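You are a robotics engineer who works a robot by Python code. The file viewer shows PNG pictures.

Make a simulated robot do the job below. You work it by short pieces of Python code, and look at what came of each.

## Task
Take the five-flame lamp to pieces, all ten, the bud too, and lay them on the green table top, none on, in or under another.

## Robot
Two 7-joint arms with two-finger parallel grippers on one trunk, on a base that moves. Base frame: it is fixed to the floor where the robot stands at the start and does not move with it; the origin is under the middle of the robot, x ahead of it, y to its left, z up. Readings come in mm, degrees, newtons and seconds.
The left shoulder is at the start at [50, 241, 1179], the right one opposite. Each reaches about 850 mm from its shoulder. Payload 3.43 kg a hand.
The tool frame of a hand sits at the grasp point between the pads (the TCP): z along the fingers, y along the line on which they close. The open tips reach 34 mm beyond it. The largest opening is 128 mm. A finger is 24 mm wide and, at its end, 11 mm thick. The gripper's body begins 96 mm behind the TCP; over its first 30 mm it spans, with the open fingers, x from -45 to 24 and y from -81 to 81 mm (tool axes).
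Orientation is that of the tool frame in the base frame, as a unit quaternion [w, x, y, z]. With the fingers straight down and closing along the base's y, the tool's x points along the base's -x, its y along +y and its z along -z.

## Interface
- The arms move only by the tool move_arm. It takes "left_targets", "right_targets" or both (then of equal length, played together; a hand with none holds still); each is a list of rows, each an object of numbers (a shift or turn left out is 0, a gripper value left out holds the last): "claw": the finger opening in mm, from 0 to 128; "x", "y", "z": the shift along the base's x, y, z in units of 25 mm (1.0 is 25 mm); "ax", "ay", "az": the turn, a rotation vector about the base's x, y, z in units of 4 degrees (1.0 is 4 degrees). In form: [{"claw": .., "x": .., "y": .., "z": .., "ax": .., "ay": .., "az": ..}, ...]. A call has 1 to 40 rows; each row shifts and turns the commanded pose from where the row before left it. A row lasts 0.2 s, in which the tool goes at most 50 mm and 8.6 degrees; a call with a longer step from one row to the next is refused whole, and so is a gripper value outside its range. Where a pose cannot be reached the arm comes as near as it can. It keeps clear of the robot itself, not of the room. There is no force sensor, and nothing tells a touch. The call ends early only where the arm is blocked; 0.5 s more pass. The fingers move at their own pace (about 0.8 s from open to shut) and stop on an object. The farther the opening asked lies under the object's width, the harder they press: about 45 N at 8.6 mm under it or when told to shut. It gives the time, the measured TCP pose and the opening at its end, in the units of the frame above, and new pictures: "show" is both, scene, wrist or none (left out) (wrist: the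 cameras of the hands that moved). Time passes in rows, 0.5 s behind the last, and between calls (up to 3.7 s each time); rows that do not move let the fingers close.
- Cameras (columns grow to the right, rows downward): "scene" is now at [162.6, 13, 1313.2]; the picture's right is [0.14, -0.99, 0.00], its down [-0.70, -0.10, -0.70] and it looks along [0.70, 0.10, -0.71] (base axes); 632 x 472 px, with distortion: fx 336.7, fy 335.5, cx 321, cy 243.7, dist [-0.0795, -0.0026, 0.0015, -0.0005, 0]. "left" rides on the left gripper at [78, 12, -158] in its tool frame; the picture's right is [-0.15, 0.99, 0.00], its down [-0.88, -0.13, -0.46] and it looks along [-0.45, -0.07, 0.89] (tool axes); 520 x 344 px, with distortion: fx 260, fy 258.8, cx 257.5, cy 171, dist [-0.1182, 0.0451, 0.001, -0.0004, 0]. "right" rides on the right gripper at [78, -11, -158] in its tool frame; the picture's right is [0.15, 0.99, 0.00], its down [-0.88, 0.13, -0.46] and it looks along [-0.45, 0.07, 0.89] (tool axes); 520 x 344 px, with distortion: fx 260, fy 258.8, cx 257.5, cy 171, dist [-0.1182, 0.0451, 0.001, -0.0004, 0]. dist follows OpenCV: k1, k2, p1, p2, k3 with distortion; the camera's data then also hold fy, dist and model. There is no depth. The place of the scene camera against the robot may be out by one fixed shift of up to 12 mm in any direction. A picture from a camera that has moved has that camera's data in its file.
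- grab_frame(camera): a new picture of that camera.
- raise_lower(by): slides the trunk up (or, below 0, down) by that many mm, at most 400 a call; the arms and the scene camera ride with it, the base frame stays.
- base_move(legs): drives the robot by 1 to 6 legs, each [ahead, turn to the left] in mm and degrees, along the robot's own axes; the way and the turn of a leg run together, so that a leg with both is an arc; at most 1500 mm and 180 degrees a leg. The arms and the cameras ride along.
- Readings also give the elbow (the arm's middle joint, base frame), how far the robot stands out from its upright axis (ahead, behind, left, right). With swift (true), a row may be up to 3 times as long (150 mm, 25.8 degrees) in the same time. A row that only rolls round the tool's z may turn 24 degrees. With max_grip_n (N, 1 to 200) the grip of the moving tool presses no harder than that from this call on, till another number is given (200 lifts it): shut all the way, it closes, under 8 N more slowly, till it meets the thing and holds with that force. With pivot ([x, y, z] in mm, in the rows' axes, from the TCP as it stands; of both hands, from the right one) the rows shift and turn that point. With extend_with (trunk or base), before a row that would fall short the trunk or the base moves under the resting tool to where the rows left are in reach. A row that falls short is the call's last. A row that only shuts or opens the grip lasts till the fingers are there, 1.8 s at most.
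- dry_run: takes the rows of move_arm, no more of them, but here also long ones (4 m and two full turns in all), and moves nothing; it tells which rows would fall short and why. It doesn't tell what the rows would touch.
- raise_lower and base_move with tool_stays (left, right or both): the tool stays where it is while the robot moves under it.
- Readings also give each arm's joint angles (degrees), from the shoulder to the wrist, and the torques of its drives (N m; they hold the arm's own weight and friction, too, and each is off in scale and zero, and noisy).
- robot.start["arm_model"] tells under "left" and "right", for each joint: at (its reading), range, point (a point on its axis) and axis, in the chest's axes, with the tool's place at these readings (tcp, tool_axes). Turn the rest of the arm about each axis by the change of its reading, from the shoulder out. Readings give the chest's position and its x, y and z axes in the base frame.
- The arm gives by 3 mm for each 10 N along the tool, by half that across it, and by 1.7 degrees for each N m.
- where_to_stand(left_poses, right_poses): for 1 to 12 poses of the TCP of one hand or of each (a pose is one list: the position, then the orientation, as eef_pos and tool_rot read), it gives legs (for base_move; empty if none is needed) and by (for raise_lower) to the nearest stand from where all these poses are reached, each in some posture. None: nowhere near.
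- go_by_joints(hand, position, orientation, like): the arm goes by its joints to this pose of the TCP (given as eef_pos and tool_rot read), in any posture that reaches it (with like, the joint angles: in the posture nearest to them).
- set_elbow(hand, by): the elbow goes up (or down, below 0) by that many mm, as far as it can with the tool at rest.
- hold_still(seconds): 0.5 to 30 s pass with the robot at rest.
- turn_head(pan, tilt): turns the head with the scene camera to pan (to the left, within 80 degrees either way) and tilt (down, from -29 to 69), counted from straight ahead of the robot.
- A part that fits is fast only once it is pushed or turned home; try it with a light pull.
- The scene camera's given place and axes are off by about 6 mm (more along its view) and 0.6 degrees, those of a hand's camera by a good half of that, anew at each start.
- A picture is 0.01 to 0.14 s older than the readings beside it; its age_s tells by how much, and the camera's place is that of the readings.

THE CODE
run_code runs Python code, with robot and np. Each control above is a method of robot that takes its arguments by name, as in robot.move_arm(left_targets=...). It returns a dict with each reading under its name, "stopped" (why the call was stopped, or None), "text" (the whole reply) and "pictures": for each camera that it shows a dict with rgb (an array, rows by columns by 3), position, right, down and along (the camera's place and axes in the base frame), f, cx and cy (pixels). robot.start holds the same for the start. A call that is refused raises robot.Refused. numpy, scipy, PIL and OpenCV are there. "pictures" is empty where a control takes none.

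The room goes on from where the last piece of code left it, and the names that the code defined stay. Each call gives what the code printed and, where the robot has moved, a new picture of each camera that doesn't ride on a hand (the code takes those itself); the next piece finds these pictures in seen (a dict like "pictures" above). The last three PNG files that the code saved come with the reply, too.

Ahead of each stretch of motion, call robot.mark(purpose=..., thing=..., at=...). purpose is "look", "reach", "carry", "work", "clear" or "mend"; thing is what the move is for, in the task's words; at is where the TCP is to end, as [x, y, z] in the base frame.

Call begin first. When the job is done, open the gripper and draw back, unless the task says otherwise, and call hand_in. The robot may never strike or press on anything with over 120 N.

Request:
begin()

```text
The code runs in /workdir/runs/start0.
time: 0.0
left_eef_pos: [299.5, 322.5, 1249.4]
left_tool_rot: [0.0, 0.0, 1.0, 0.0]
left_grip_width: 128.1
left_joint angles: [3.3, 130.6, 32.2, 104.9, -39.4, 105.7, -146.5]
left_joint torques: [4.62, 7.13, 4.11, -4.17, 0.05, 0.01, -0.05]
left_elbow: [56.0, 469.9, 1389.4]
right_eef_pos: [311.7, -339.0, 1217.8]
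right_tool_rot: [0.0, -0.001, 1.0, 0.0]
right_grip_width: 128.0
right_joint angles: [-3.3, 122.4, 38.1, 107.7, -46.9, 106.8, -143.3]
right_joint torques: [6.25, 6.69, 6.58, -2.44, 0.07, 0.0, 0.0]
right_elbow: [75.0, -495.7, 1355.4]
trunk travel left (down, up): [-350.0, 51.0]
robot x, y, heading: [1.9, -0.2, -0.2]
stands out: [360.0, 280.0, 544.0, 570.0]
chest position: [0.3, 0.9, 1179.1]
chest axes: [[1.0, 0.0, 0.0], [0.0, 1.0, 0.0], [0.0, 0.0, 1.0]]
head pan, tilt: [8.0, 45.4]
at 0 s; pictures: scene
```

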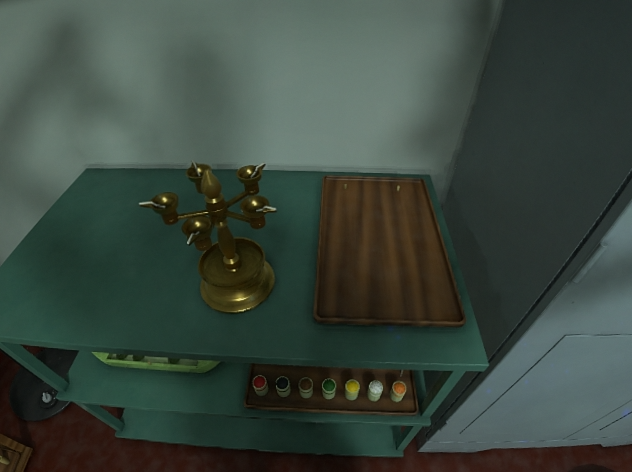

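```python
import cv2, json
from PIL import Image
print(robot.start.keys())
print({k:v for k,v in robot.start.items() if k not in ('pictures','text')})
pics={}
for c in ['scene','left','right']:
    r=robot.grab_frame(camera=c)
    p=r['pictures'][c]; pics[c]=p
    print(c,{k:v for k,v in p.items() if k!='rgb'})
def save(img,name,scale=1,box=None):
    if box: img=img[box[1]:box[3],box[0]:box[2]]
    im=cv2.resize(img,None,fx=scale,fy=scale,interpolation=cv2.INTER_CUBIC)
    Image.fromarray(im).save(name)
save(pics['scene']['rgb'],'a.png',6,(125,145,295,325))
save(pics['left']['rgb'],'b.png',2)
save(pics['right']['rgb'],'c.png',2)
```

```text
dict_keys(['stopped', 'text', 'time', 'left_eef_pos', 'left_tool_rot', 'left_grip_width', 'left_joint angles', 'left_joint torques', 'left_elbow', 'right_eef_pos', 'right_tool_rot', 'right_grip_width', 'right_joint angles', 'right_joint torques', 'right_elbow', 'trunk travel left (down, up)', 'robot x, y, heading', 'stands out', 'chest position', 'chest axes', 'head pan, tilt', 'pictures', 'arm_model'])
{'stopped': None, 'time': 0.0, 'left_eef_pos': [299.5, 322.5, 1249.4], 'left_tool_rot': [0.0, 0.0, 1.0, 0.0], 'left_grip_width': 128.1, 'left_joint angles': [3.3, 130.6, 32.2, 104.9, -39.4, 105.7, -146.5], 'left_joint torques': [4.62, 7.13, 4.11, -4.17, 0.05, 0.01, -0.05], 'left_elbow': [56.0, 469.9, 1389.4], 'right_eef_pos': [311.7, -339.0, 1217.8], 'right_tool_rot': [0.0, -0.001, 1.0, 0.0], 'right_grip_width': 128.0, 'right_joint angles': [-3.3, 122.4, 38.1, 107.7, -46.9, 106.8, -143.3], 'right_joint torques': [6.25, 6.69, 6.58, -2.44, 0.07, 0.0, 0.0], 'right_elbow': [75.0, -495.7, 1355.4], 'trunk travel left (down, up)': [-350.0, 51.0], 'robot x, y, heading': [1.9, -0.2, -0.2], 'stands out': [360.0, 280.0, 544.0, 570.0], 'chest position':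 [0.3, 0.9, 1179.1], 'chest axes': [[1.0, 0.0, 0.0], [0.0, 1.0, 0.0], [0.0, 0.0, 1.0]], 'head pan, tilt': [8.0, 45.4], 'arm_model': {'left': {'at': [3.29, 130.62, 32.23, 104.9, -39.35, 105.66, -146.52], 'range': [[-66.0, 170.0], [-23.0, 147.0], [-147.0, 147.0], [2.0, 144.0], [-164.0, 164.0], [-115.0, 115.0], [-172.0, 172.0]], 'point': [[50.0, 176.8, 0.0], [50.0, 241.2, 0.0], [46.5, 311.7, 60.4], [54.9, 469.5, 210.5], [135.5, 431.4, 251.4], [299.3, 323.2, 306.5], [299.4, 323.2, 251.5]], 'axis': [[0.0, -1.0, 0.0], [0.9984, 0.0, 0.0573], [0.0373, -0.759, -0.65], [0.5693, 0.5507, -0.6104], [-0.8033, 0.5307, -0.2704], [0.5512, 0.8344, 0.0001], [-0.0004, 0.0002, 1.0]], 'slides': [False, False, False, False, False, False, False], 'tcp': [299.4, 323.1, 70.5], 'tool_axes': [[-1.0, -0.0005, -0.0004], [-0.0005, 1.0, -0.0002], [0.0004, -0.0002, -1.0]]}, 'right': {'at': [-3.34, 122.44, 38.1, 107.7, -46.92, 106.79, -143.31], 'range': [[-66.0, 170.0], [-23.0, 147.0], [-147.0, 147.0], [2.0, 144.0], [-164.0, 164.0], [-115.0, 115.0], [-172.0, 172.0]], 'point': [[50.0, -176.7, 0.0], [50.0, -241.1, 0.0], [52.9, -319.6, 49.8], [76.0, -496.2, 175.5], [155.3, -455.3, 216.3], [311.9, -338.7, 275.2], [311.9, -338.7, 220.2]], 'axis': [[0.0, -1.0, 0.0], [-0.9983, 0.0, 0.0583], [0.0313, -0.844, 0.5354], [-0.5773, 0.4221, 0.699], [0.7678, 0.572, 0.2888], [-0.5973, 0.802, -0.0005], [0.0003, -0.0004, -1.0]], 'slides': [False, False, False, False, False, False, False], 'tcp': [312.0, -338.7, 39.2], 'tool_axes': [[-1.0, 0.0003, -0.0003], [0.0003, 1.0, -0.0004], [0.0003, -0.0004, -1.0]]}}}
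scene {'position': array([ 162.6,   13. , 1313.2]), 'right': array([ 0.1393, -0.9903,  0.    ]), 'down': array([-0.7048, -0.0991, -0.7025]), 'along': array([ 0.6956,  0.0978, -0.7117]), 'f': 336.7, 'cx': 321.0, 'cy': 243.7, 'fy': 335.5, 'dist': array([-0.0795, -0.0026,  0.0015, -0.0005,  0.    ]), 'model': 'radial', 'age_s': 0.078}
left {'position': array([ 221.4,  335.6, 1408.1]), 'right': array([ 0.1452,  0.9894, -0.0021]), 'down': array([ 0.881 , -0.1283,  0.4554]), 'along': array([ 0.4503, -0.0681, -0.8902]), 'f': 260.0, 'cx': 257.5, 'cy': 171.0, 'fy': 258.8, 'dist': array([-0.1182,  0.0451,  0.001 , -0.0004,  0.    ]), 'model': 'radial', 'age_s': 0.079}
right {'position': array([ 235.5, -349.5, 1376.6]), 'right': array([-0.1468,  0.9892, -0.0012]), 'down': array([0.8795, 0.131 , 0.4575]), 'along': array([ 0.4527,  0.066 , -0.8892]), 'f': 260.0, 'cx': 257.5, 'cy': 171.0, 'fy': 258.8, 'dist': array([-0.1182,  0.0451,  0.001 , -0.0004,  0.    ]), 'model': 'radial', 'age_s': 0.079}
at 0 s; pictures: a.png, b.png, c.png
```

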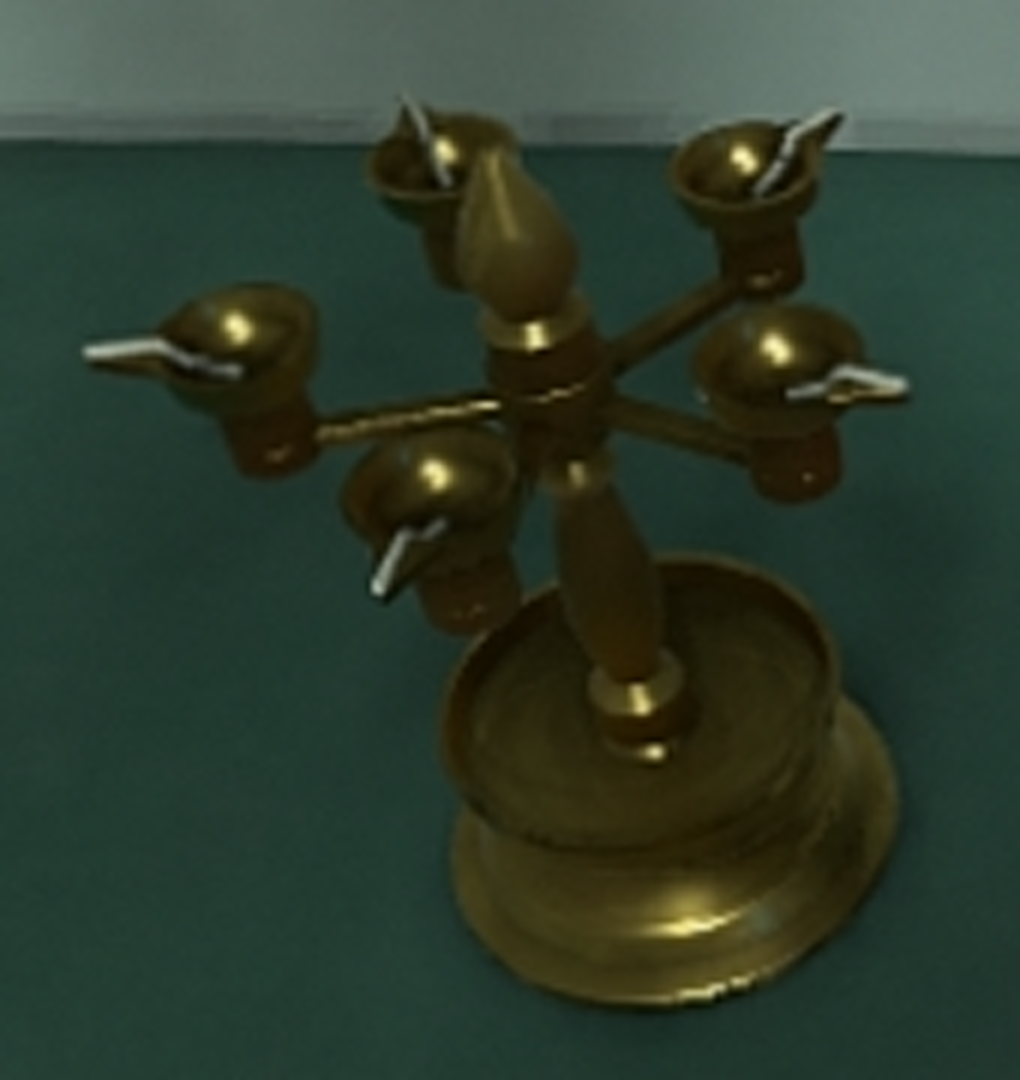

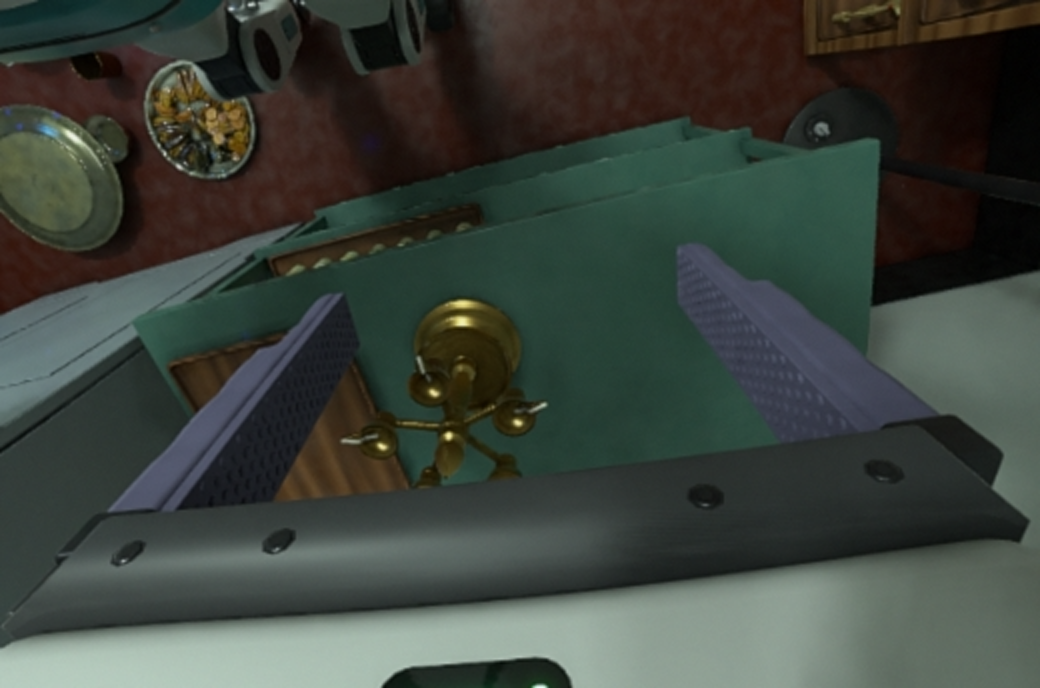

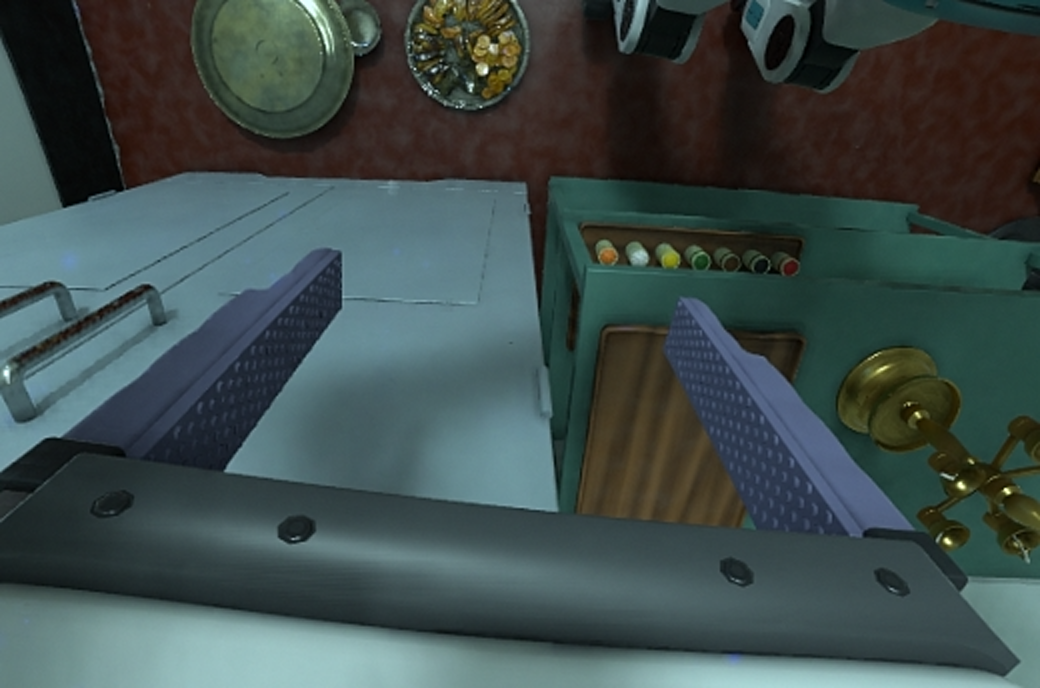

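```python
def gam(img,g=0.6):
    return (255*(img/255.0)**g).astype(np.uint8)
save(gam(pics['left']['rgb']),'a.png',8,(160,140,290,250))
save(gam(pics['right']['rgb']),'b.png',8,(405,165,520,295))
save(gam(pics['scene']['rgb']),'c.png',6,(125,145,295,325))
```

```text
at 0 s; pictures: a.png, b.png, c.png
```

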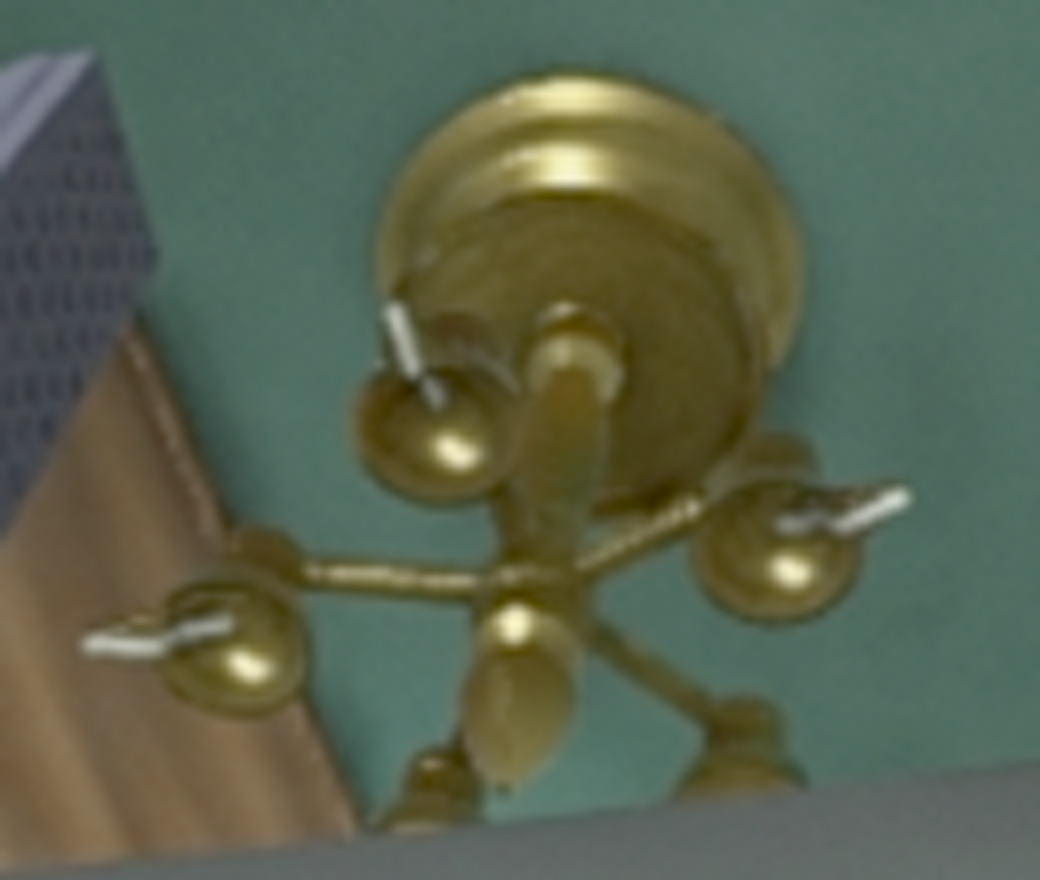

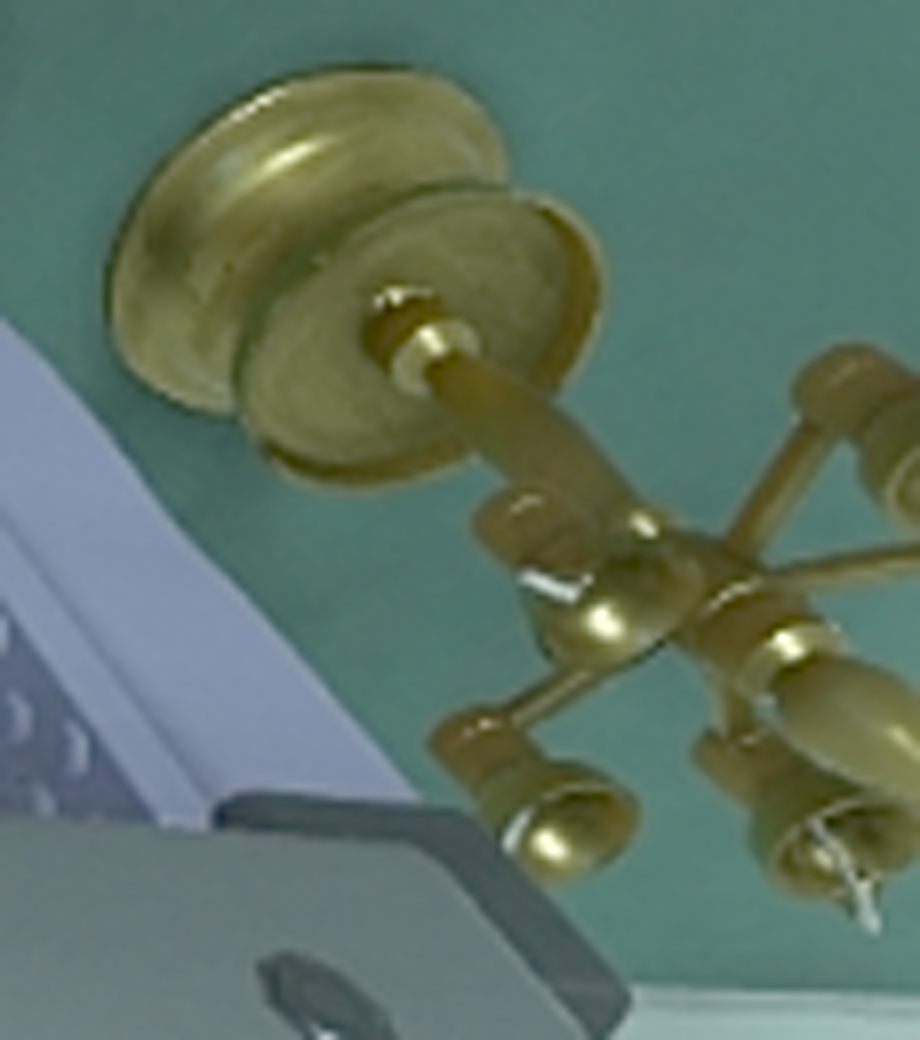

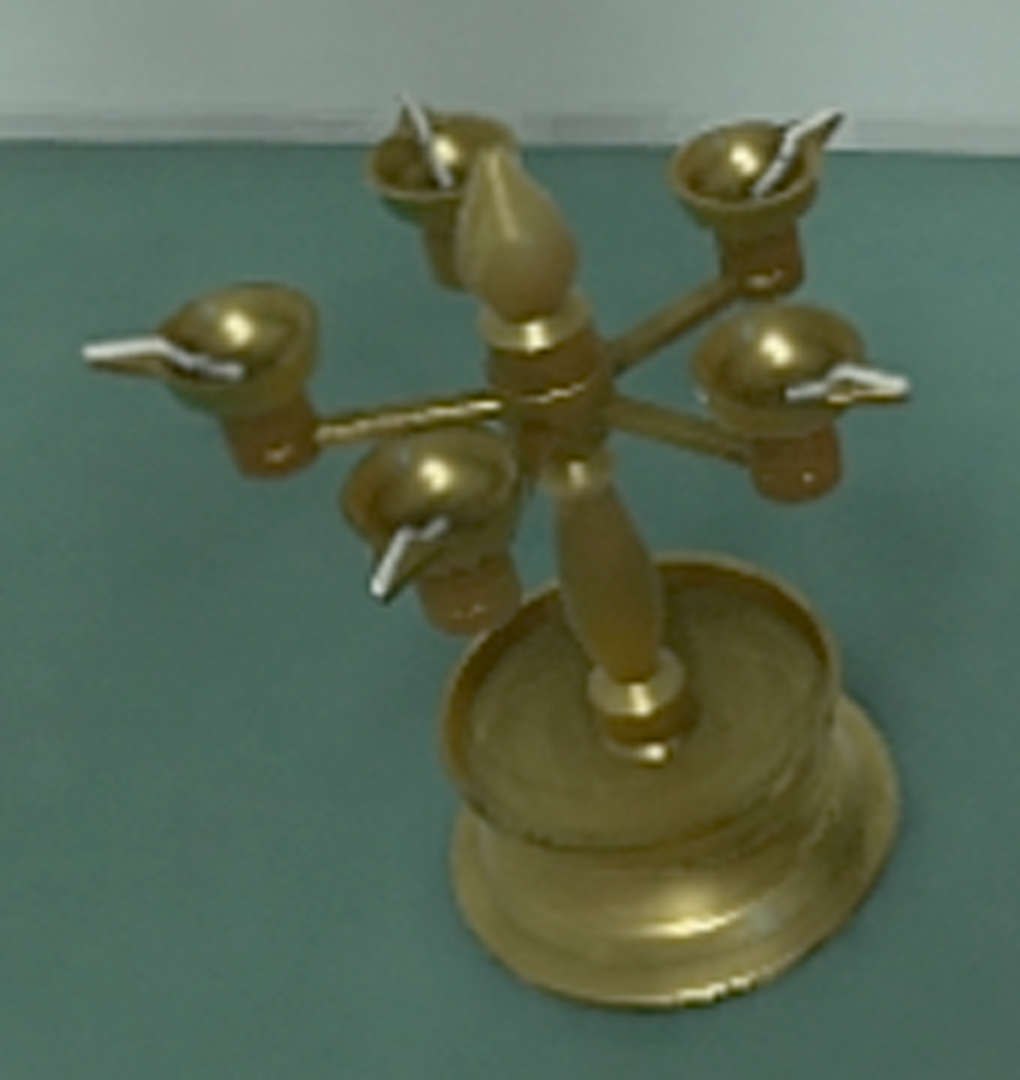

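```python
def K(p): return np.array([[p['f'],0,p['cx']],[0,p['fy'],p['cy']],[0,0,1.]])
def Rm(p):
    R=np.array([p['right'],p['down'],p['along']]); u,s,vt=np.linalg.svd(R); return u@vt
def ray(p,uv):
    n=cv2.undistortPointsIter(np.array([[uv]],float),K(p),np.array(p['dist'],float),None,None,(cv2.TERM_CRITERIA_COUNT|cv2.TERM_CRITERIA_EPS,50,1e-9))[0,0]
    d=Rm(p).T@np.array([n[0],n[1],1]); return np.array(p['position'],float),d/np.linalg.norm(d)
def proj(p,X):
    X=np.atleast_2d(np.array(X,float)); Xc=(X-p['position'])@Rm(p).T
    uv,_=cv2.projectPoints(Xc,np.zeros(3),np.zeros(3),K(p),np.array(p['dist'],float)); return uv[:,0]
def tri(obs):
    A=np.zeros((3,3));b=np.zeros(3);rs=[]
    for p,uv in obs:
        o,d=ray(p,uv);M=np.eye(3)-np.outer(d,d);A+=M;b+=M@o;rs.append((o,M))
    X=np.linalg.solve(A,b); return X,[round(float(np.linalg.norm(M@(X-o))),1) for o,M in rs]
def onz(p,uv,z):
    o,d=ray(p,uv); return o+d*(z-o[2])/d[2]
def cr(x0,y0,s): return lambda u,v:(x0+(u+.5)/s-.5,y0+(v+.5)/s-.5)
np.set_printoptions(precision=1,suppress=True)
S,L,R_=pics['scene'],pics['left'],pics['right']
s=cr(125,145,6);l=cr(160,140,8);r=cr(405,165,8)
print('wick L',tri([(S,s(85,353)),(L,l(910,495))]))
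print('wick N',tri([(S,s(378,592)),(L,l(393,305))]))
print('wick R',tri([(S,s(908,385)),(L,l(85,643)),(R_,r(523,577))]))
print('wick FL',tri([(S,s(405,97)),(R_,r(875,930))]))
print('bud tip',tri([(S,s(493,148)),(L,l(503,790))]))
print('cup L',tri([(S,s(238,338)),(L,l(778,555))]))
print('cup N',tri([(S,s(428,487)),(L,l(437,437))]))
print('cup R',tri([(S,s(778,357)),(L,l(235,655)),(R_,r(615,605))]))
print('cup FR',tri([(S,s(745,165)),(R_,r(568,835))]))
print('cup FL',tri([(S,s(440,158)),(R_,r(848,848))]))
print('table FRcorner',tri([(S,(488,365)),(L,(67,160)),(R_,(293,133))]))
print('tray near-right',tri([(S,(464,322)),(L,(85,182)),(R_,(302,164))]))
print('tray near-left',tri([(S,(315,320)),(R_,(402,169))]))
save(gam(S['rgb']),'a.png',2)
```

```text
wick L (array([ 488.9,  323.3, 1018.4]), [4.7, 4.7])
wick N (array([ 424.1,  219. , 1017.5]), [4.1, 4.1])
wick R (array([ 508.4,  121.8, 1010.1]), [7.7, 3.5, 4.9])
wick FL (array([ 617.4,  295.4, 1010.7]), [4.8, 4.8])
bud tip (array([ 528.6,  225.4, 1057. ]), [4.5, 4.5])
cup L (array([ 503. ,  291.1, 1015.2]), [4.4, 4.4])
cup N (array([ 457.4,  221.3, 1017.6]), [3.3, 3.3])
cup R (array([ 517.6,  156.5, 1007.3]), [7.7, 2.4, 5.6])
cup FR (array([ 597.7,  189.9, 1008.1]), [5.8, 5.8])
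cup FL (array([ 592.9,  275.2, 1006.8]), [5.8, 5.8])
table FRcorner (array([ 428.7, -233. ,  783. ]), [8.6, 2.8, 5.9])
tray near-right (array([ 497.5, -197.2,  800. ]), [8.6, 4.2, 4.8])
tray near-left (array([475. ,  67. , 793.9]), [4.1, 4.1])
at 0 s; pictures: a.png
```

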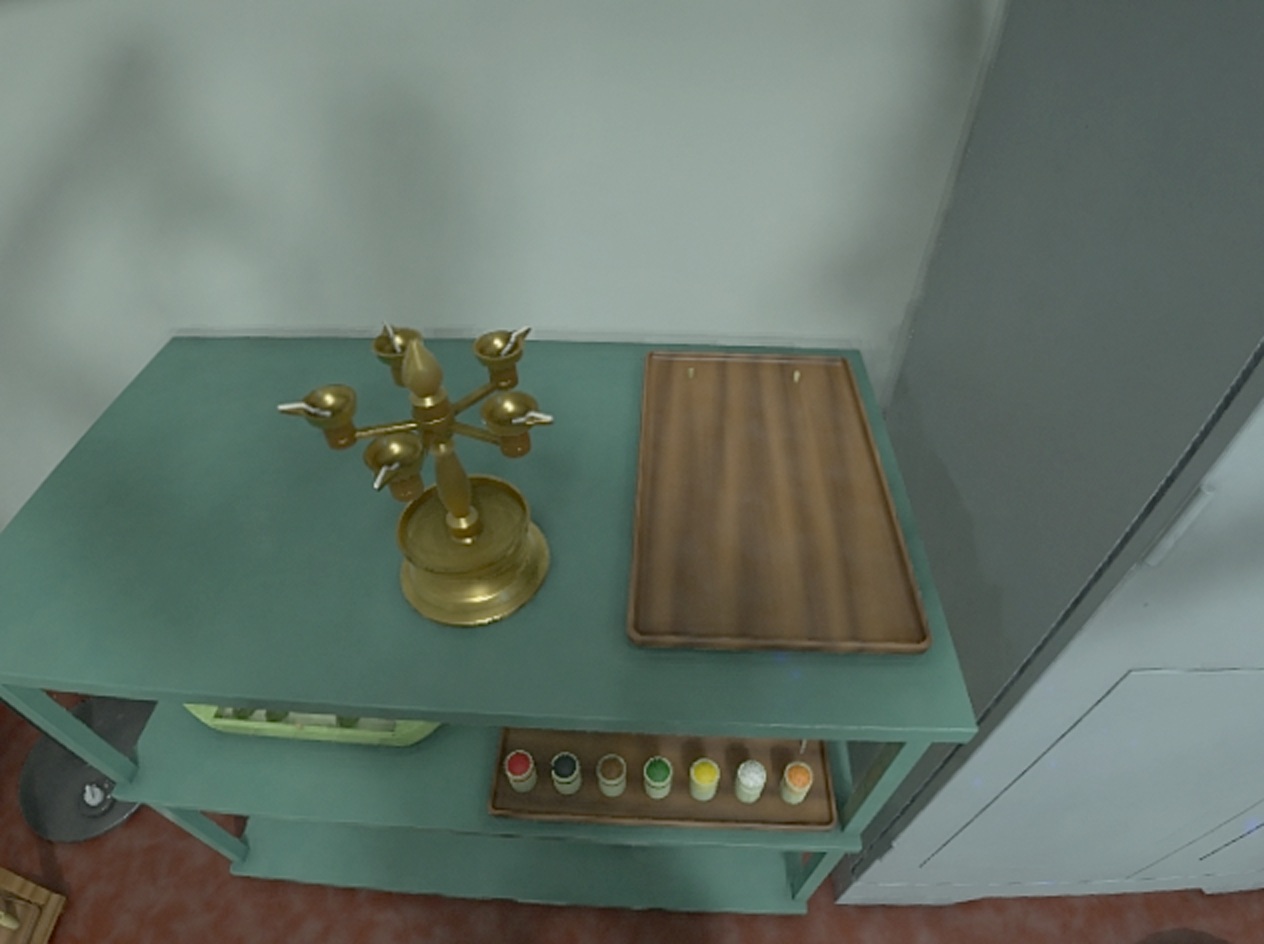

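```python
def avg(cam,n=8):
    acc=0
    for i in range(n):
        p=robot.grab_frame(camera=cam)['pictures'][cam]; acc=acc+p['rgb'].astype(float)
    p=dict(p); p['rgb']=acc/n; return p
def enh(img,g=0.55,gain=1.0):
    return np.clip(255*(np.clip(img*gain,0,255)/255.0)**g,0,255).astype(np.float32)
def savef(img,name,scale=1,box=None,g=0.6,gain=1.2):
    if box: img=img[box[1]:box[3],box[0]:box[2]]
    im=cv2.resize(enh(img,g,gain),None,fx=scale,fy=scale,interpolation=cv2.INTER_LANCZOS4)
    Image.fromarray(np.clip(im,0,255).astype(np.uint8)).save(name)
S0=avg('scene',12); L0=avg('left',10); R0=avg('right',10)
savef(S0['rgb'],'a.png',9,(132,155,282,255),gain=1.8,g=0.7)
savef(S0['rgb'],'b.png',10,(190,215,285,320),gain=1.8,g=0.7)
savef(R0['rgb'],'c.png',9,(405,165,520,295),gain=1.5,g=0.7)
```

```text
at 0 s; pictures: a.png, b.png, c.png
```

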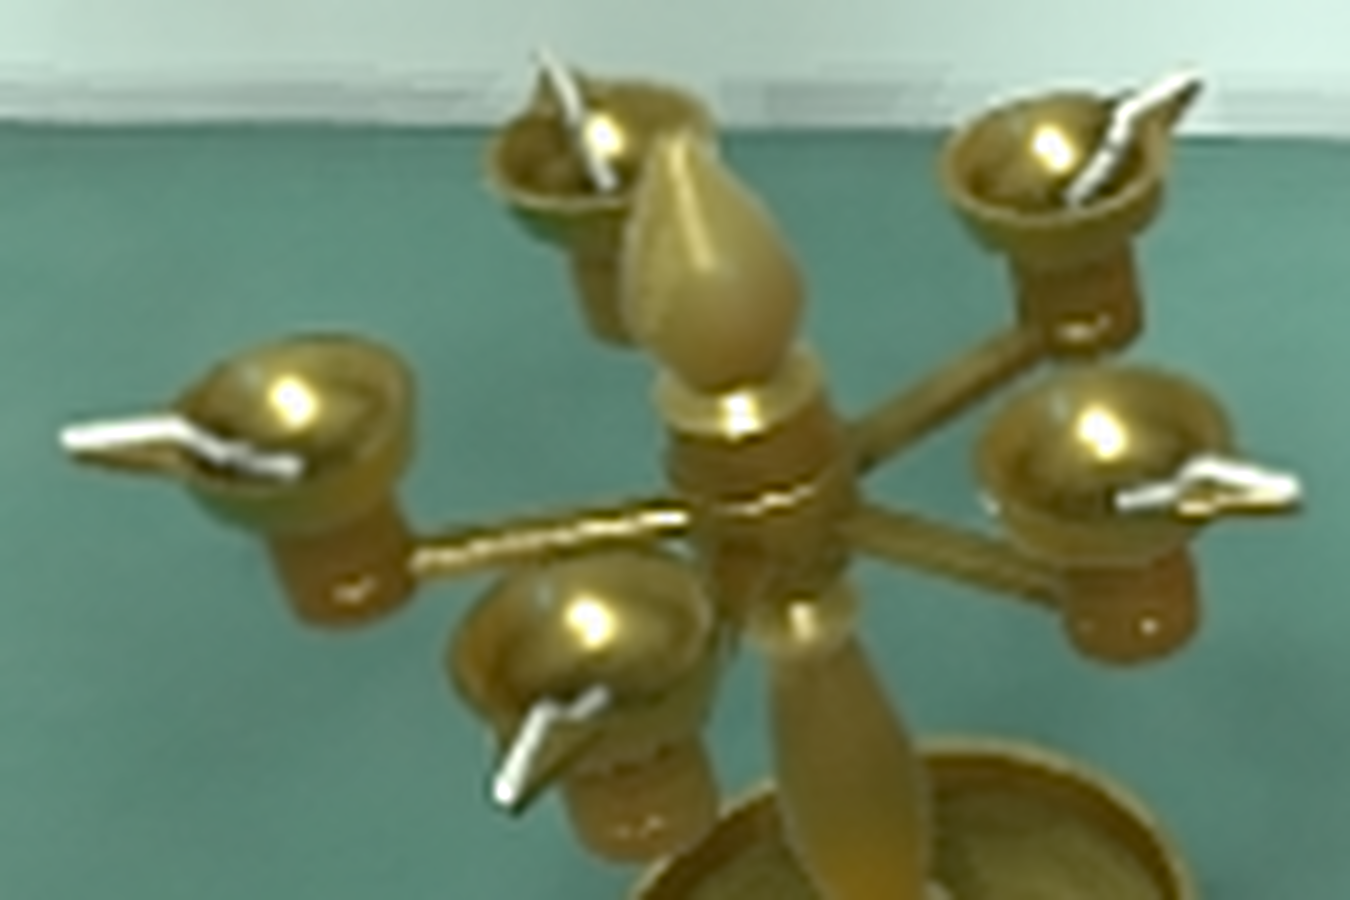

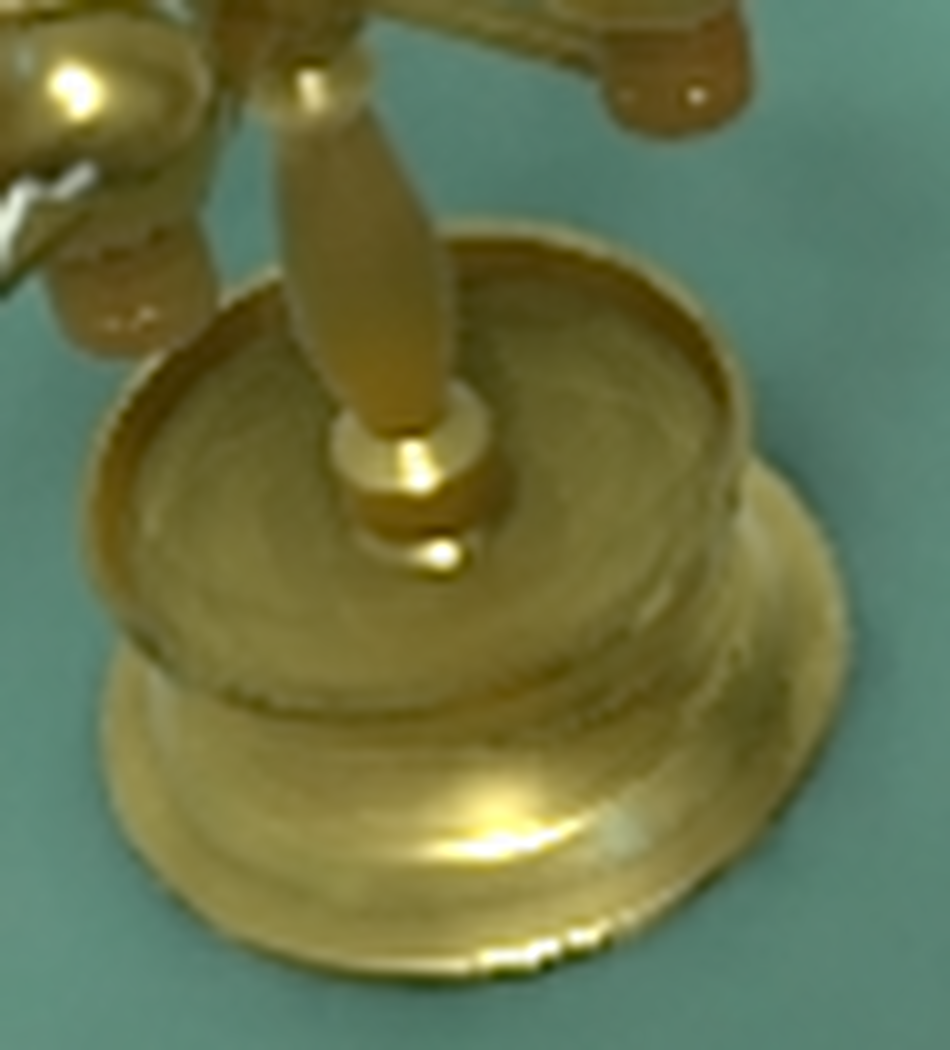

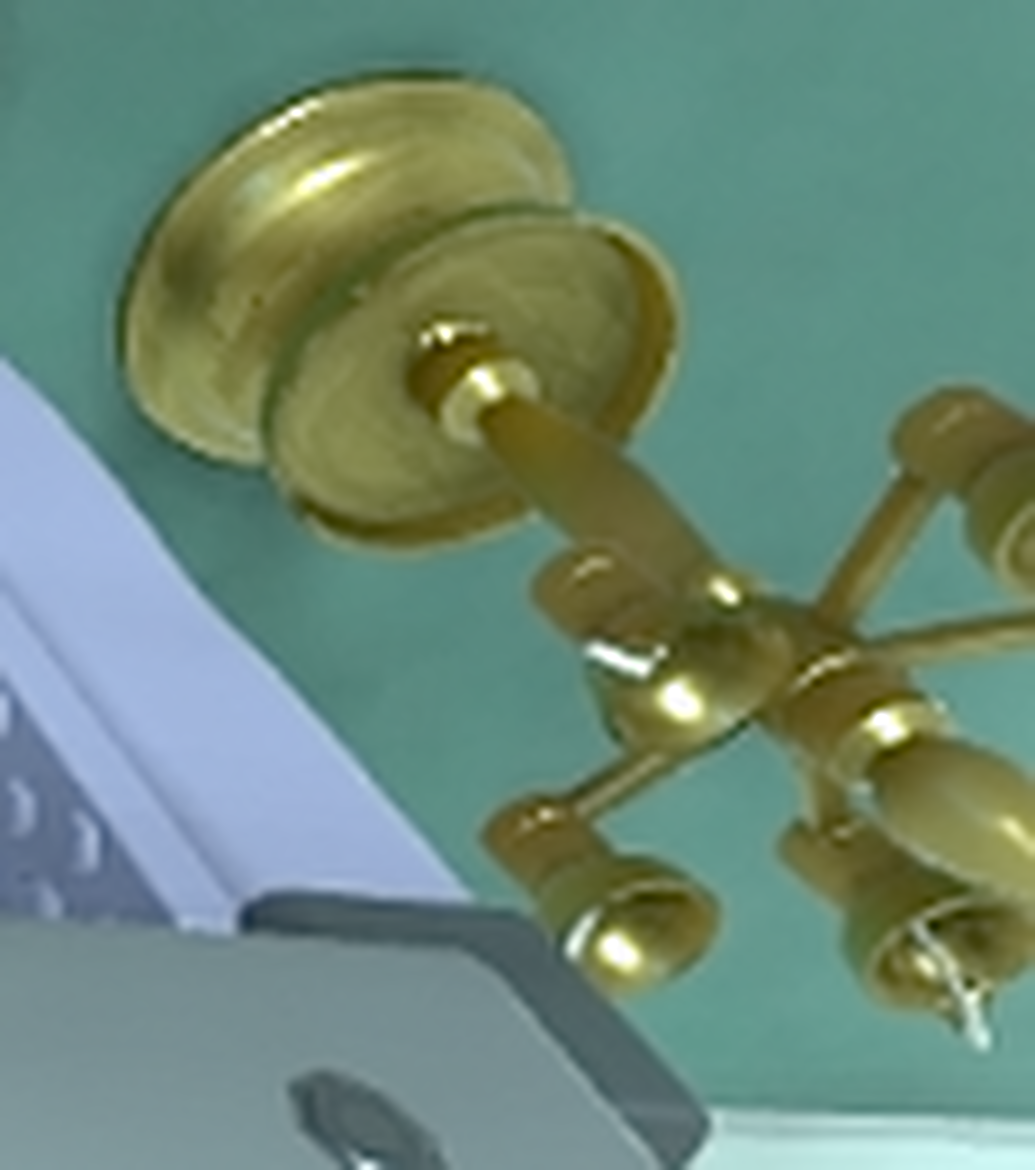

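```python
from scipy.spatial.transform import Rotation as Rot, Slerp
def q2R(q): return Rot.from_quat([q[1],q[2],q[3],q[0]])
def R2q(R): x,y,z,w=R.as_quat(); return [w,x,y,z]
DOWN=q2R([0,0,1,0])
def ori(yaw=0,pitch=0):
    # pitch>0: fingers lean forward (towards +x before yaw)
    return Rot.from_euler('z',yaw,degrees=True)*Rot.from_euler('y',-pitch,degrees=True)*DOWN
state={'last':robot.start}
def cur(h='left'):
    r=state['last']; return np.array(r[h+'_eef_pos'],float),q2R(r[h+'_tool_rot'])
def plan(wps,h='left',v=40,w=7.5,start=None,blend=0,ease=True):
    """wps: list of dict(p,R,claw,v). straight legs with optional rounded corners; returns rows"""
    p0,R0_=start if start else cur(h)
    P=[p0];Rs=[R0_];C=[None];T=[0.]
    for wp in wps:
        p=np.array(wp.get('p',P[-1]),float);R=wp.get('R',Rs[-1])
        d=np.linalg.norm(p-P[-1]);a=np.degrees((R*Rs[-1].inv()).magnitude())
        n=max(d/wp.get('v',v),a/wp.get('w',w),wp.get('n',0.3))
        P.append(p);Rs.append(R);C.append(wp.get('claw'));T.append(T[-1]+n)
    T=np.array(T);P=np.array(P)
    N=int(np.ceil(T[-1]-1e-6))
    ts=np.linspace(0,T[-1],N+1)
    sl=Slerp(T,Rot.concatenate(Rs))
    def pos(t): return np.array([np.interp(t,T,P[:,k]) for k in range(3)])
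    rows=[];pp=p0;Rp=R0_
    for i,t in enumerate(ts[1:]):
        b=min(blend,t,T[-1]-t)
        p=np.mean([pos(t+u) for u in np.linspace(-b,b,9)],0) if b>0 else pos(t)
        R=sl(min(t,T[-1]))
        dp=(p-pp)/25;dr=np.degrees((R*Rp.inv()).as_rotvec())/4
        row=dict(x=dp[0],y=dp[1],z=dp[2],ax=dr[0],ay=dr[1],az=dr[2]);row={k:float(v_) for k,v_ in row.items()}
        k=min(int(np.searchsorted(T,t-1e-9)),len(C)-1)
        if C[k] is not None: row['claw']=float(C[k])
        rows.append(row);pp=p;Rp=R
    return rows
def rep(r,h='left'):
    R=q2R(r[h+'_tool_rot']);e=(R*DOWN.inv()).as_euler('xyz',degrees=True)
    print('t',r['time'],'stopped',r['stopped'],h,r[h+'_eef_pos'],'rpy',e,'grip',r[h+'_grip_width'],'\n  q',r[h+'_joint angles'],'\n  tau',r[h+'_joint torques'],'elbow',r[h+'_elbow'],'chest',r['chest position'])
def go(wps,h='left',extra=[],**kw):
    mk={k:kw.pop(k) for k in list(kw) if k in('max_grip_n','show','extend_with')}
    rows=plan(wps,h,**kw)+extra
    r=robot.move_arm(**{h+'_targets':rows},**mk);state['last']=r;rep(r,h);return r
def dry(wps,h='left',**kw):
    rows=plan(wps,h,**kw)
    r=robot.dry_run(**{h+'_targets':rows});print(len(rows),r['text'])
dry([dict(p=[410,245,1120],R=ori(0)),dict(p=[457,221,1020]),dict(p=[457,221,1070]),dict(p=[470,420,1000]),dict(p=[470,600,830])])
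for yaw,p in [(-55,[503,291,1020]),(30,[593,275,1020]),(-25,[597,190,1020]),(55,[517,156,1020])]:
    dry([dict(p=np.array(p)+[0,0,70],R=ori(yaw)),dict(p=p),dict(p=np.array(p)+[0,0,70]),dict(p=[600,450,1000]),dict(p=[600,550,830])])
for nm,uv in dict(FL=(87,168),FR=(430,175),NR=(488,365),NLedge=(0,341),Ledge=(0,267)).items(): print(nm,onz(S0,uv,785))
print(onz(L0,(439,70),785))
```

```text
21 left hand would fall short: row 18, 19, 20, 21 (row 18: joint 1, 7 at its end (1 is at the shoulder); short by 11.0 mm and 0.0 degrees; another posture of the arm reaches the last pose; with extend_with the robot looks for a place from which the rows are in reach)
21 left hand would fall short: row 6, 7, 8, 11, 12, 13, 14, 15, 16, 17, 18, 19, 20, 21 (row 6: joint 1, 7 at its end (1 is at the shoulder); short by 36.0 mm and 8.0 degrees; no clear posture reaches the last pose from here; it does with the base 100.0 mm ahead and 0.0 to the left; it does with the tool turned by [17.0, -25.0, 0.0] degrees about the base axes; with extend_with the robot looks for a place from which the rows are in reach)
22 left hand would fall short: row 9, 12, 20, 21, 22 (row 9: joint 1, 2 at its end (1 is at the shoulder); short by 35.0 mm and 2.0 degrees; no clear posture reaches the last pose from here; it does with the base 100.0 mm ahead and 0.0 to the left; it does with the tool turned by [15.0, -26.0, 0.0] degrees about the base axes; with extend_with the robot looks for a place from which the rows are in reach)
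25 left hand would fall short: row 8, 9, 10, 13, 17, 18, 19, 20, 21, 22, 23, 24, 25 (row 8: joint 1, 2 at its end (1 is at the shoulder); short by 28.0 mm and 2.0 degrees; no clear posture reaches the last pose from here; it does with the base 100.0 mm ahead and 0.0 to the left; it does with the tool turned by [27.0, -13.0, 0.0] degrees about the base axes; with extend_with the robot looks for a place from which the rows are in reach)
25 left hand would fall short: row 8, 22, 23, 24, 25 (row 8: joint 1, 2 at its end (1 is at the shoulder); short by 25.0 mm and 4.0 degrees; no clear posture reaches the last pose from here; it does with the base 100.0 mm ahead and 0.0 to the left; it does with the tool turned by [25.0, -17.0, 0.0] degrees about the base axes; with extend_with the robot looks for a place from which the rows are in reach)
FL [901.3 831.3 785. ]
FR [ 991.3 -179.7  785. ]
NR [ 436.2 -229.3  785. ]
NLedge [344.8 640.9 785. ]
Ledge [506.5 791.8 785. ]
[331.2 752.2 785. ]
at 0 s; pictures: scene
```

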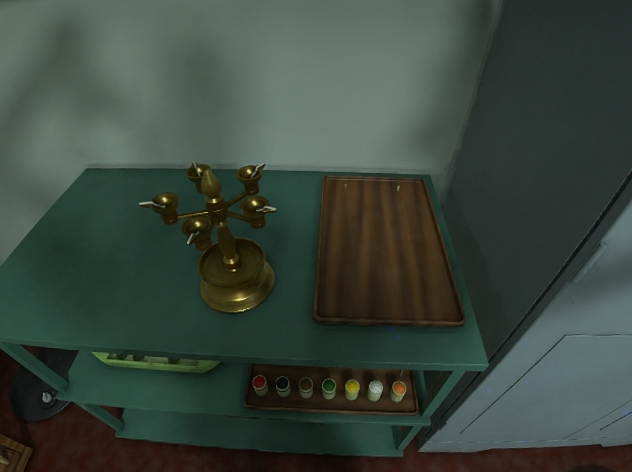

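```python
from scipy.optimize import least_squares
AM=robot.start['arm_model']
def fk(h,q,full=False):
    m=AM[h];R=np.eye(3);t=np.zeros(3);pts=[]
    for i in range(7):
        a=np.array(m['axis'][i]);a=a/np.linalg.norm(a);p=np.array(m['point'][i])
        pts.append(R@p+t)
        Ri=Rot.from_rotvec(a*np.radians(q[i]-m['at'][i])).as_matrix()
        t=t+R@(p-Ri@p);R=R@Ri
    P=R@np.array(m['tcp'])+t;Rt=R@np.array(m['tool_axes']).T
    return (P,Rt,pts) if full else (P,Rt)
def ik(h,p,R,q0,chest=np.array([0.3,0.9,1179.1]),head=0,reg=0.02):
    rg=np.array(AM[h]['range']);H=Rot.from_euler('z',head,degrees=True)
    pc=H.inv().apply(np.array(p)-chest);Rc=H.inv()*R
    def f(q):
        P,Rt=fk(h,q);return np.r_[P-pc,300*(Rot.from_matrix(Rt)*Rc.inv()).as_rotvec(),reg*(q-q0)]
    s=least_squares(f,np.clip(q0,rg[:,0]+3.1,rg[:,1]-3.1),bounds=(rg[:,0]+3,rg[:,1]-3))
    return s.x,np.linalg.norm(s.fun[:6])
q0=np.array(AM['left']['at'])
print(fk('left',[0,0,0,0,0,0,0],True))
pts=fk('left',q0,True)[2];print(np.linalg.norm(pts[3]-pts[1]),np.linalg.norm(pts[5]-pts[3]))
for yaw,p in [(0,[457,221,1020]),(-55,[503,291,1020]),(30,[593,275,1020]),(-25,[597,190,1020]),(55,[517,156,1020]),(0,[470,600,830]),(0,[470,450,830]),(0,[600,450,830]),(0,[530,225,1130])]:
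    q,e=ik('left',p,ori(yaw),q0);print(yaw,p,q,round(e,1),fk('left',q,True)[2][3]+[0,0,1179])
# base front from hand pictures
print(onz(L0,(190,35),60),onz(L0,(130,45),60),onz(R0,(330,30),60),onz(R0,(400,45),60))
```

```text
(array([  49.8,  241.1, -845.8]), array([[-1.,  0., -0.],
       [ 0.,  1.,  0.],
       [ 0.,  0., -1.]]), [array([ 50. , 176.8,   0. ]), array([ 50. , 241.2,   0. ]), array([ 50. , 241.2, -92.9]), array([  70. ,  241.2, -309.9]), array([  49.9,  241.2, -405.9]), array([  49.9,  241.2, -609.8]), array([  49.9,  241.2, -664.8])])
310.5722943213061 300.58451390582314
0 [457, 221, 1020] [ -45.6  144.    43.7  102.1  -57.5   69.7 -134.4] 0.0 [ 245.2  412.2 1349.6]
-55 [503, 291, 1020] [ -63.   131.3   67.7  107.8  -82.9   84.1 -169. ] 89.9 [ 248.3  461.6 1271.4]
30 [593, 275, 1020] [ -63.   144.    57.1   71.4  -64.4   79.4 -122.6] 27.7 [ 287.2  409.8 1287.6]
-25 [597, 190, 1020] [ -63.   144.    62.1   81.7  -67.4   75.3 -166. ] 63.8 [ 287.   409.  1289.2]
55 [517, 156, 1020] [-63.  144.   66.5  93.3 -68.9  78.4 -73.6] 34.1 [ 286.7  408.5 1290.6]
0 [470, 600, 830] [ -63.   114.    28.4   78.7  -79.1   54.2 -169. ] 63.8 [ 178.   520.5 1224.4]
0 [470, 450, 830] [ -63.   128.7   22.7   83.5  -61.8   49.6 -168.6] 0.0 [ 236.4  478.2 1253.2]
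0 [600, 450, 830] [ -63.   144.    16.4   73.6  -48.4   43.5 -169. ] 73.7 [ 285.1  418.8 1277.2]
0 [530, 225, 1130] [ -63.   144.    80.9   76.2  -70.5  100.8 -139.5] 10.3 [ 285.2  407.3 1295.3]
[137.6  22.   60. ] [ 129.  -280.2   60. ] [131.7 -29.4  60. ] [133.8 320.6  60. ]
at 0 s; pictures: none, as the robot has not moved
```

```python
rng=np.random.default_rng(0)
def margin(h,q):
    rg=np.array(AM[h]['range']);return np.minimum(q-rg[:,0],rg[:,1]-q).min()
def sols(h,p,R,n=14,**kw):
    rg=np.array(AM[h]['range']);out=[]
    for i in range(n):
        q,e=ik(h,p,R,rng.uniform(rg[:,0]*.8,rg[:,1]*.8),reg=0.003,**kw)
        if e<0.5: out.append(q)
    return sorted(out,key=lambda q:-margin(h,q))
for yaw,p in [(0,[457,221,1020]),(-25,[597,190,1020]),(55,[517,156,1020]),(0,[470,600,830]),(0,[600,450,830]),(0,[530,225,1130])]:
    print(yaw,p)
    for q in sols('left',p,ori(yaw))[:6]: print('   ',q,round(margin('left',q)),fk('left',q,True)[2][3]+[0,0,1179])
```

```text
0 [457, 221, 1020]
    [ 108.1   46.7  -99.6  102.1  -77.2   91.  -125.4] 24 [ 266.9  453.1 1246.1]
    [  82.4   44.3  -65.8  102.1  -91.5  109.5 -123.6] 5 [ 283.5  444.7 1156. ]
    [-45.7 144.   43.8 102.1 122.5 -69.8  45.6] 3 [ 245.4  412.2 1349.5]
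    [  79.4   43.2  -61.8  102.1   86.5 -112.    56.3] 3 [ 285.6  440.7 1144.6]
    [  79.4   43.2  -61.8  102.1   86.5 -112.    56.3] 3 [ 285.6  440.7 1144.6]
    [  79.4   43.2  -61.8  102.1   86.5 -112.    56.3] 3 [ 285.6  440.7 1144.6]
-25 [597, 190, 1020]
    [  82.6   18.2  -55.7   57.2   65.2 -112.     6.9] 3 [ 348.5  322.3 1151.2]
    [  82.6   18.2  -55.7   57.2   65.2 -112.     6.9] 3 [ 348.5  322.3 1151.2]
55 [517, 156, 1020]
    [ 107.6   30.  -102.4   83.8  -74.5   88.4  -73.1] 27 [ 316.4  379.4 1259. ]
    [104.3  30.5 -97.4  83.8 -77.8  91.3 -72.4] 24 [ 319.1  381.6 1244.8]
    [ 96.8  30.7 -86.2  83.8  95.1 -97.8 108.6] 17 [ 324.6  382.3 1213.1]
    [  87.    29.   -71.3   83.8   85.3 -106.8  108.6] 8 [ 330.2  374.9 1170.6]
    [  81.7   27.   -63.    83.8   79.4 -112.   107.9] 3 [ 332.5  366.2 1146.9]
    [  81.7   27.   -63.    83.8   79.4 -112.   107.9] 3 [ 332.5  366.2 1146.9]
0 [470, 600, 830]
    [  83.2   65.2 -104.6   53.2  100.5  -71.7  -13.3] 42 [ 196.   514.4 1156.4]
    [ 79.6  65.5 -98.2  53.2  97.3 -73.3 -13. ] 42 [ 193.7  515.  1149.6]
    [ 85.5  15.  108.7  53.3 -97.1 -73.4 -67.9] 38 [ 343.   339.8 1149.4]
    [ 78.   13.4  95.3  53.3  98.   81.1 112.2] 34 [ 339.9  332.6 1115.3]
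    [ 74.7  13.3  89.5  53.3 104.4  84.3 112.8] 31 [ 336.5  331.9 1100.6]
    [ 54.9  62.7 -53.1  53.2  74.8 -84.7 -13.8] 30 [ 184.9  509.1 1098.6]
0 [600, 450, 830]
    [ 81.2   5.4 100.   30.9  86.7  77.8 143.3] 28 [ 352.5  290.  1128.4]
    [ 78.4   5.1  90.1  30.9  96.8  80.6 143.4] 28 [ 350.6  289.  1117.3]
    [ 71.1   7.   62.9  30.8 -55.5 -87.8 -33.8] 27 [ 342.   296.4 1088.6]
    [ 62.6  24.4 -12.6  30.7  22.3 -93.6 -14.7] 21 [ 311.2  365.3 1065.7]
    [ 64.2  13.5  28.6  30.8 -20.  -93.8 -26.1] 21 [ 327.   323.1 1064.8]
    [ 62.2  21.5  -1.7  30.7  11.4 -94.4 -17.6] 21 [ 314.6  354.5 1062.3]
0 [530, 225, 1130]
    [ 128.9   29.6 -121.2   72.7  -55.8   91.8 -145.7] 23 [ 273.   379.2 1345.4]
    [ 118.4   33.1 -102.2   72.7  -68.5  100.6 -141. ] 14 [ 289.8  394.2 1303.6]
    [ 104.7   33.2  -78.7   72.6   96.5 -112.    41.9] 3 [ 310.2  394.5 1251.4]
    [ 104.7   33.2  -78.7   72.6   96.5 -112.    41.9] 3 [ 310.2  394.5 1251.4]
at 0 s; pictures: none, as the robot has not moved
```

```python
pA=[385,245,1150];RA=ori(0,12)
for seed in ([105,55,-105,110,-77,85,-125],[105,55,-105,110,103,-85,55]):
    qA,e=ik('left',pA,RA,np.array(seed,float));print(qA,e)
    for t in np.linspace(0,1,9):
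        P,Rt,pts=fk('left',q0+(qA-q0)*t,True);print('   ',P+[0,0,1179],Rt[:,2]*100,pts[3]+[0,0,1179])
qA,e=ik('left',pA,RA,np.array([105,55,-105,110,-77,85,-125.]))
for nm,yaw,pit,p in [('N',0,12,[457,221,1020]),('Nset',35,12,[430,600,830]),('L',90,0,[503,291,1020]),('Lset',70,0,[430,520,830]),('R',60,0,[517,156,1020]),('FL',35,20,[593,275,1020]),('FR',-10,25,[597,190,1020]),('set',30,25,[620,500,830]),('set',40,25,[560,620,830]),('bud',0,20,[530,225,1100]),('bud',0,0,[530,225,1100]),('set',20,20,[650,340,830]),('set',20,0,[520,450,830])]:
    q,e=ik('left',p,ori(yaw,pit),qA);print(nm,yaw,pit,p,q,round(e,1),round(margin('left',q)))
print(tri([(L0,(130,25)),(R0,(330,15))]),tri([(L0,(190,15)),(R0,(400,22))]))
```

```text
[ 127.2   57.9  -92.3  117.7  -69.1  100.5 -118.5] 0.002790833731518989
    [ 299.4  323.1 1249.5] [   0.   -0. -100.] [  54.9  469.5 1389.5]
    [ 287.9  374.6 1235.3] [  8.2 -11.6 -99. ] [  14.4  502.4 1343.3]
    [ 285.7  400.4 1206.3] [ 13.7 -23.9 -96.1] [  -0.3  527.5 1288.3]
    [ 297.5  399.  1174.5] [ 15.6 -34.5 -92.5] [  11.6  543.9 1236.9]
    [ 319.3  374.4 1150.4] [ 14.4 -41.2 -90. ] [  45.4  551.  1200.2]
    [ 342.8  335.4 1138.4] [ 11.6 -41.7 -90.2] [  92.   548.8 1186.3]
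    [ 361.6  293.3 1136.5] [ 10.2 -34.8 -93.2] [ 139.9  537.8 1198.4]
    [ 374.6  259.6 1140.6] [ 13.  -20.5 -97. ] [ 177.5  518.9 1234.5]
    [ 384.7  244.1 1149.9] [ 20.8  -0.  -97.8] [ 195.2  493.2 1287.9]
[ 127.2   57.9  -92.3  117.7  110.9 -100.5   61.5] 0.002786875207693531
    [ 299.4  323.1 1249.5] [   0.   -0. -100.] [  54.9  469.5 1389.5]
    [ 330.9  258.5 1292.3] [ 26.5 -60.8 -74.8] [  14.4  502.4 1343.2]
    [ 363.9  251.  1399.5] [ 46.7 -87.2 -14.3] [  -0.2  527.5 1288.3]
    [ 401.9  316.2 1486.3] [ 59.8 -69.7  39.6] [  11.6  543.9 1236.9]
    [ 464.9  385.9 1489.8] [ 76.  -36.4  53.9] [  45.4  551.  1200.1]
    [ 536.1  381.5 1416.7] [ 93.4 -22.2  27.9] [  92.1  548.8 1186.2]
    [ 557.5  304.3 1308.6] [ 93.2 -30.2 -20.2] [ 140.   537.8 1198.4]
    [ 496.9  235.7 1204.9] [ 64.8 -30.7 -69.7] [ 177.6  518.9 1234.5]
    [ 384.7  244.1 1149.9] [ 20.8  -0.  -97.8] [ 195.3  493.1 1288. ]
N 0 12 [457, 221, 1020] [ 111.    51.8 -101.7  114.1  -86.8   83.5 -118.5] 0.0 30
Nset 35 12 [430, 600, 830] [  95.4   81.7 -118.5   81.6  -93.5   57.5 -142.5] 0.0 28
L 90 0 [503, 291, 1020] [ 111.7   48.7 -107.4   89.4  -75.9   89.4  -51.5] 0.0 26
Lset 70 0 [430, 520, 830] [  94.1   74.4 -116.3   82.8  -85.9   67.9 -102.7] 0.0 31
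R 60 0 [517, 156, 1020] [ 108.8   29.8 -104.2   83.8  -73.3   87.3  -68.4] 0.0 28
FL 35 20 [593, 275, 1020] [ 108.2   38.3 -106.3   83.8  -95.1   83.  -100.2] 0.0 32
FR -10 25 [597, 190, 1020] [ 105.5   39.9 -102.1   91.8  -95.3   69.  -136.1] 0.0 36
set 30 25 [620, 500, 830] [  86.3   51.6 -112.    62.1 -100.5   48.9 -130. ] 0.0 35
set 40 25 [560, 620, 830] [  86.1   62.1 -113.4   58.5  -95.7   46.8 -135.4] 0.0 34
bud 0 20 [530, 225, 1100] [ 116.2   46.2  -98.7   99.7  -86.5   85.2 -127. ] 0.0 30
bud 0 0 [530, 225, 1100] [ 113.    35.1  -98.1   76.1  -73.    99.6 -138.9] 0.0 15
set 20 20 [650, 340, 830] [  86.5   36.4 -110.1   61.9  -98.6   55.7 -127.6] 0.0 37
set 20 0 [520, 450, 830] [  88.3   55.9 -109.8   68.8  -83.    69.9 -148.2] 0.0 24
(array([  96.9, -115.9,  369.2]), [12.2, 12.2]) (array([ 93.8, 117.7, 407. ]), [2.8, 2.8])
at 0 s; pictures: none, as the robot has not moved
```

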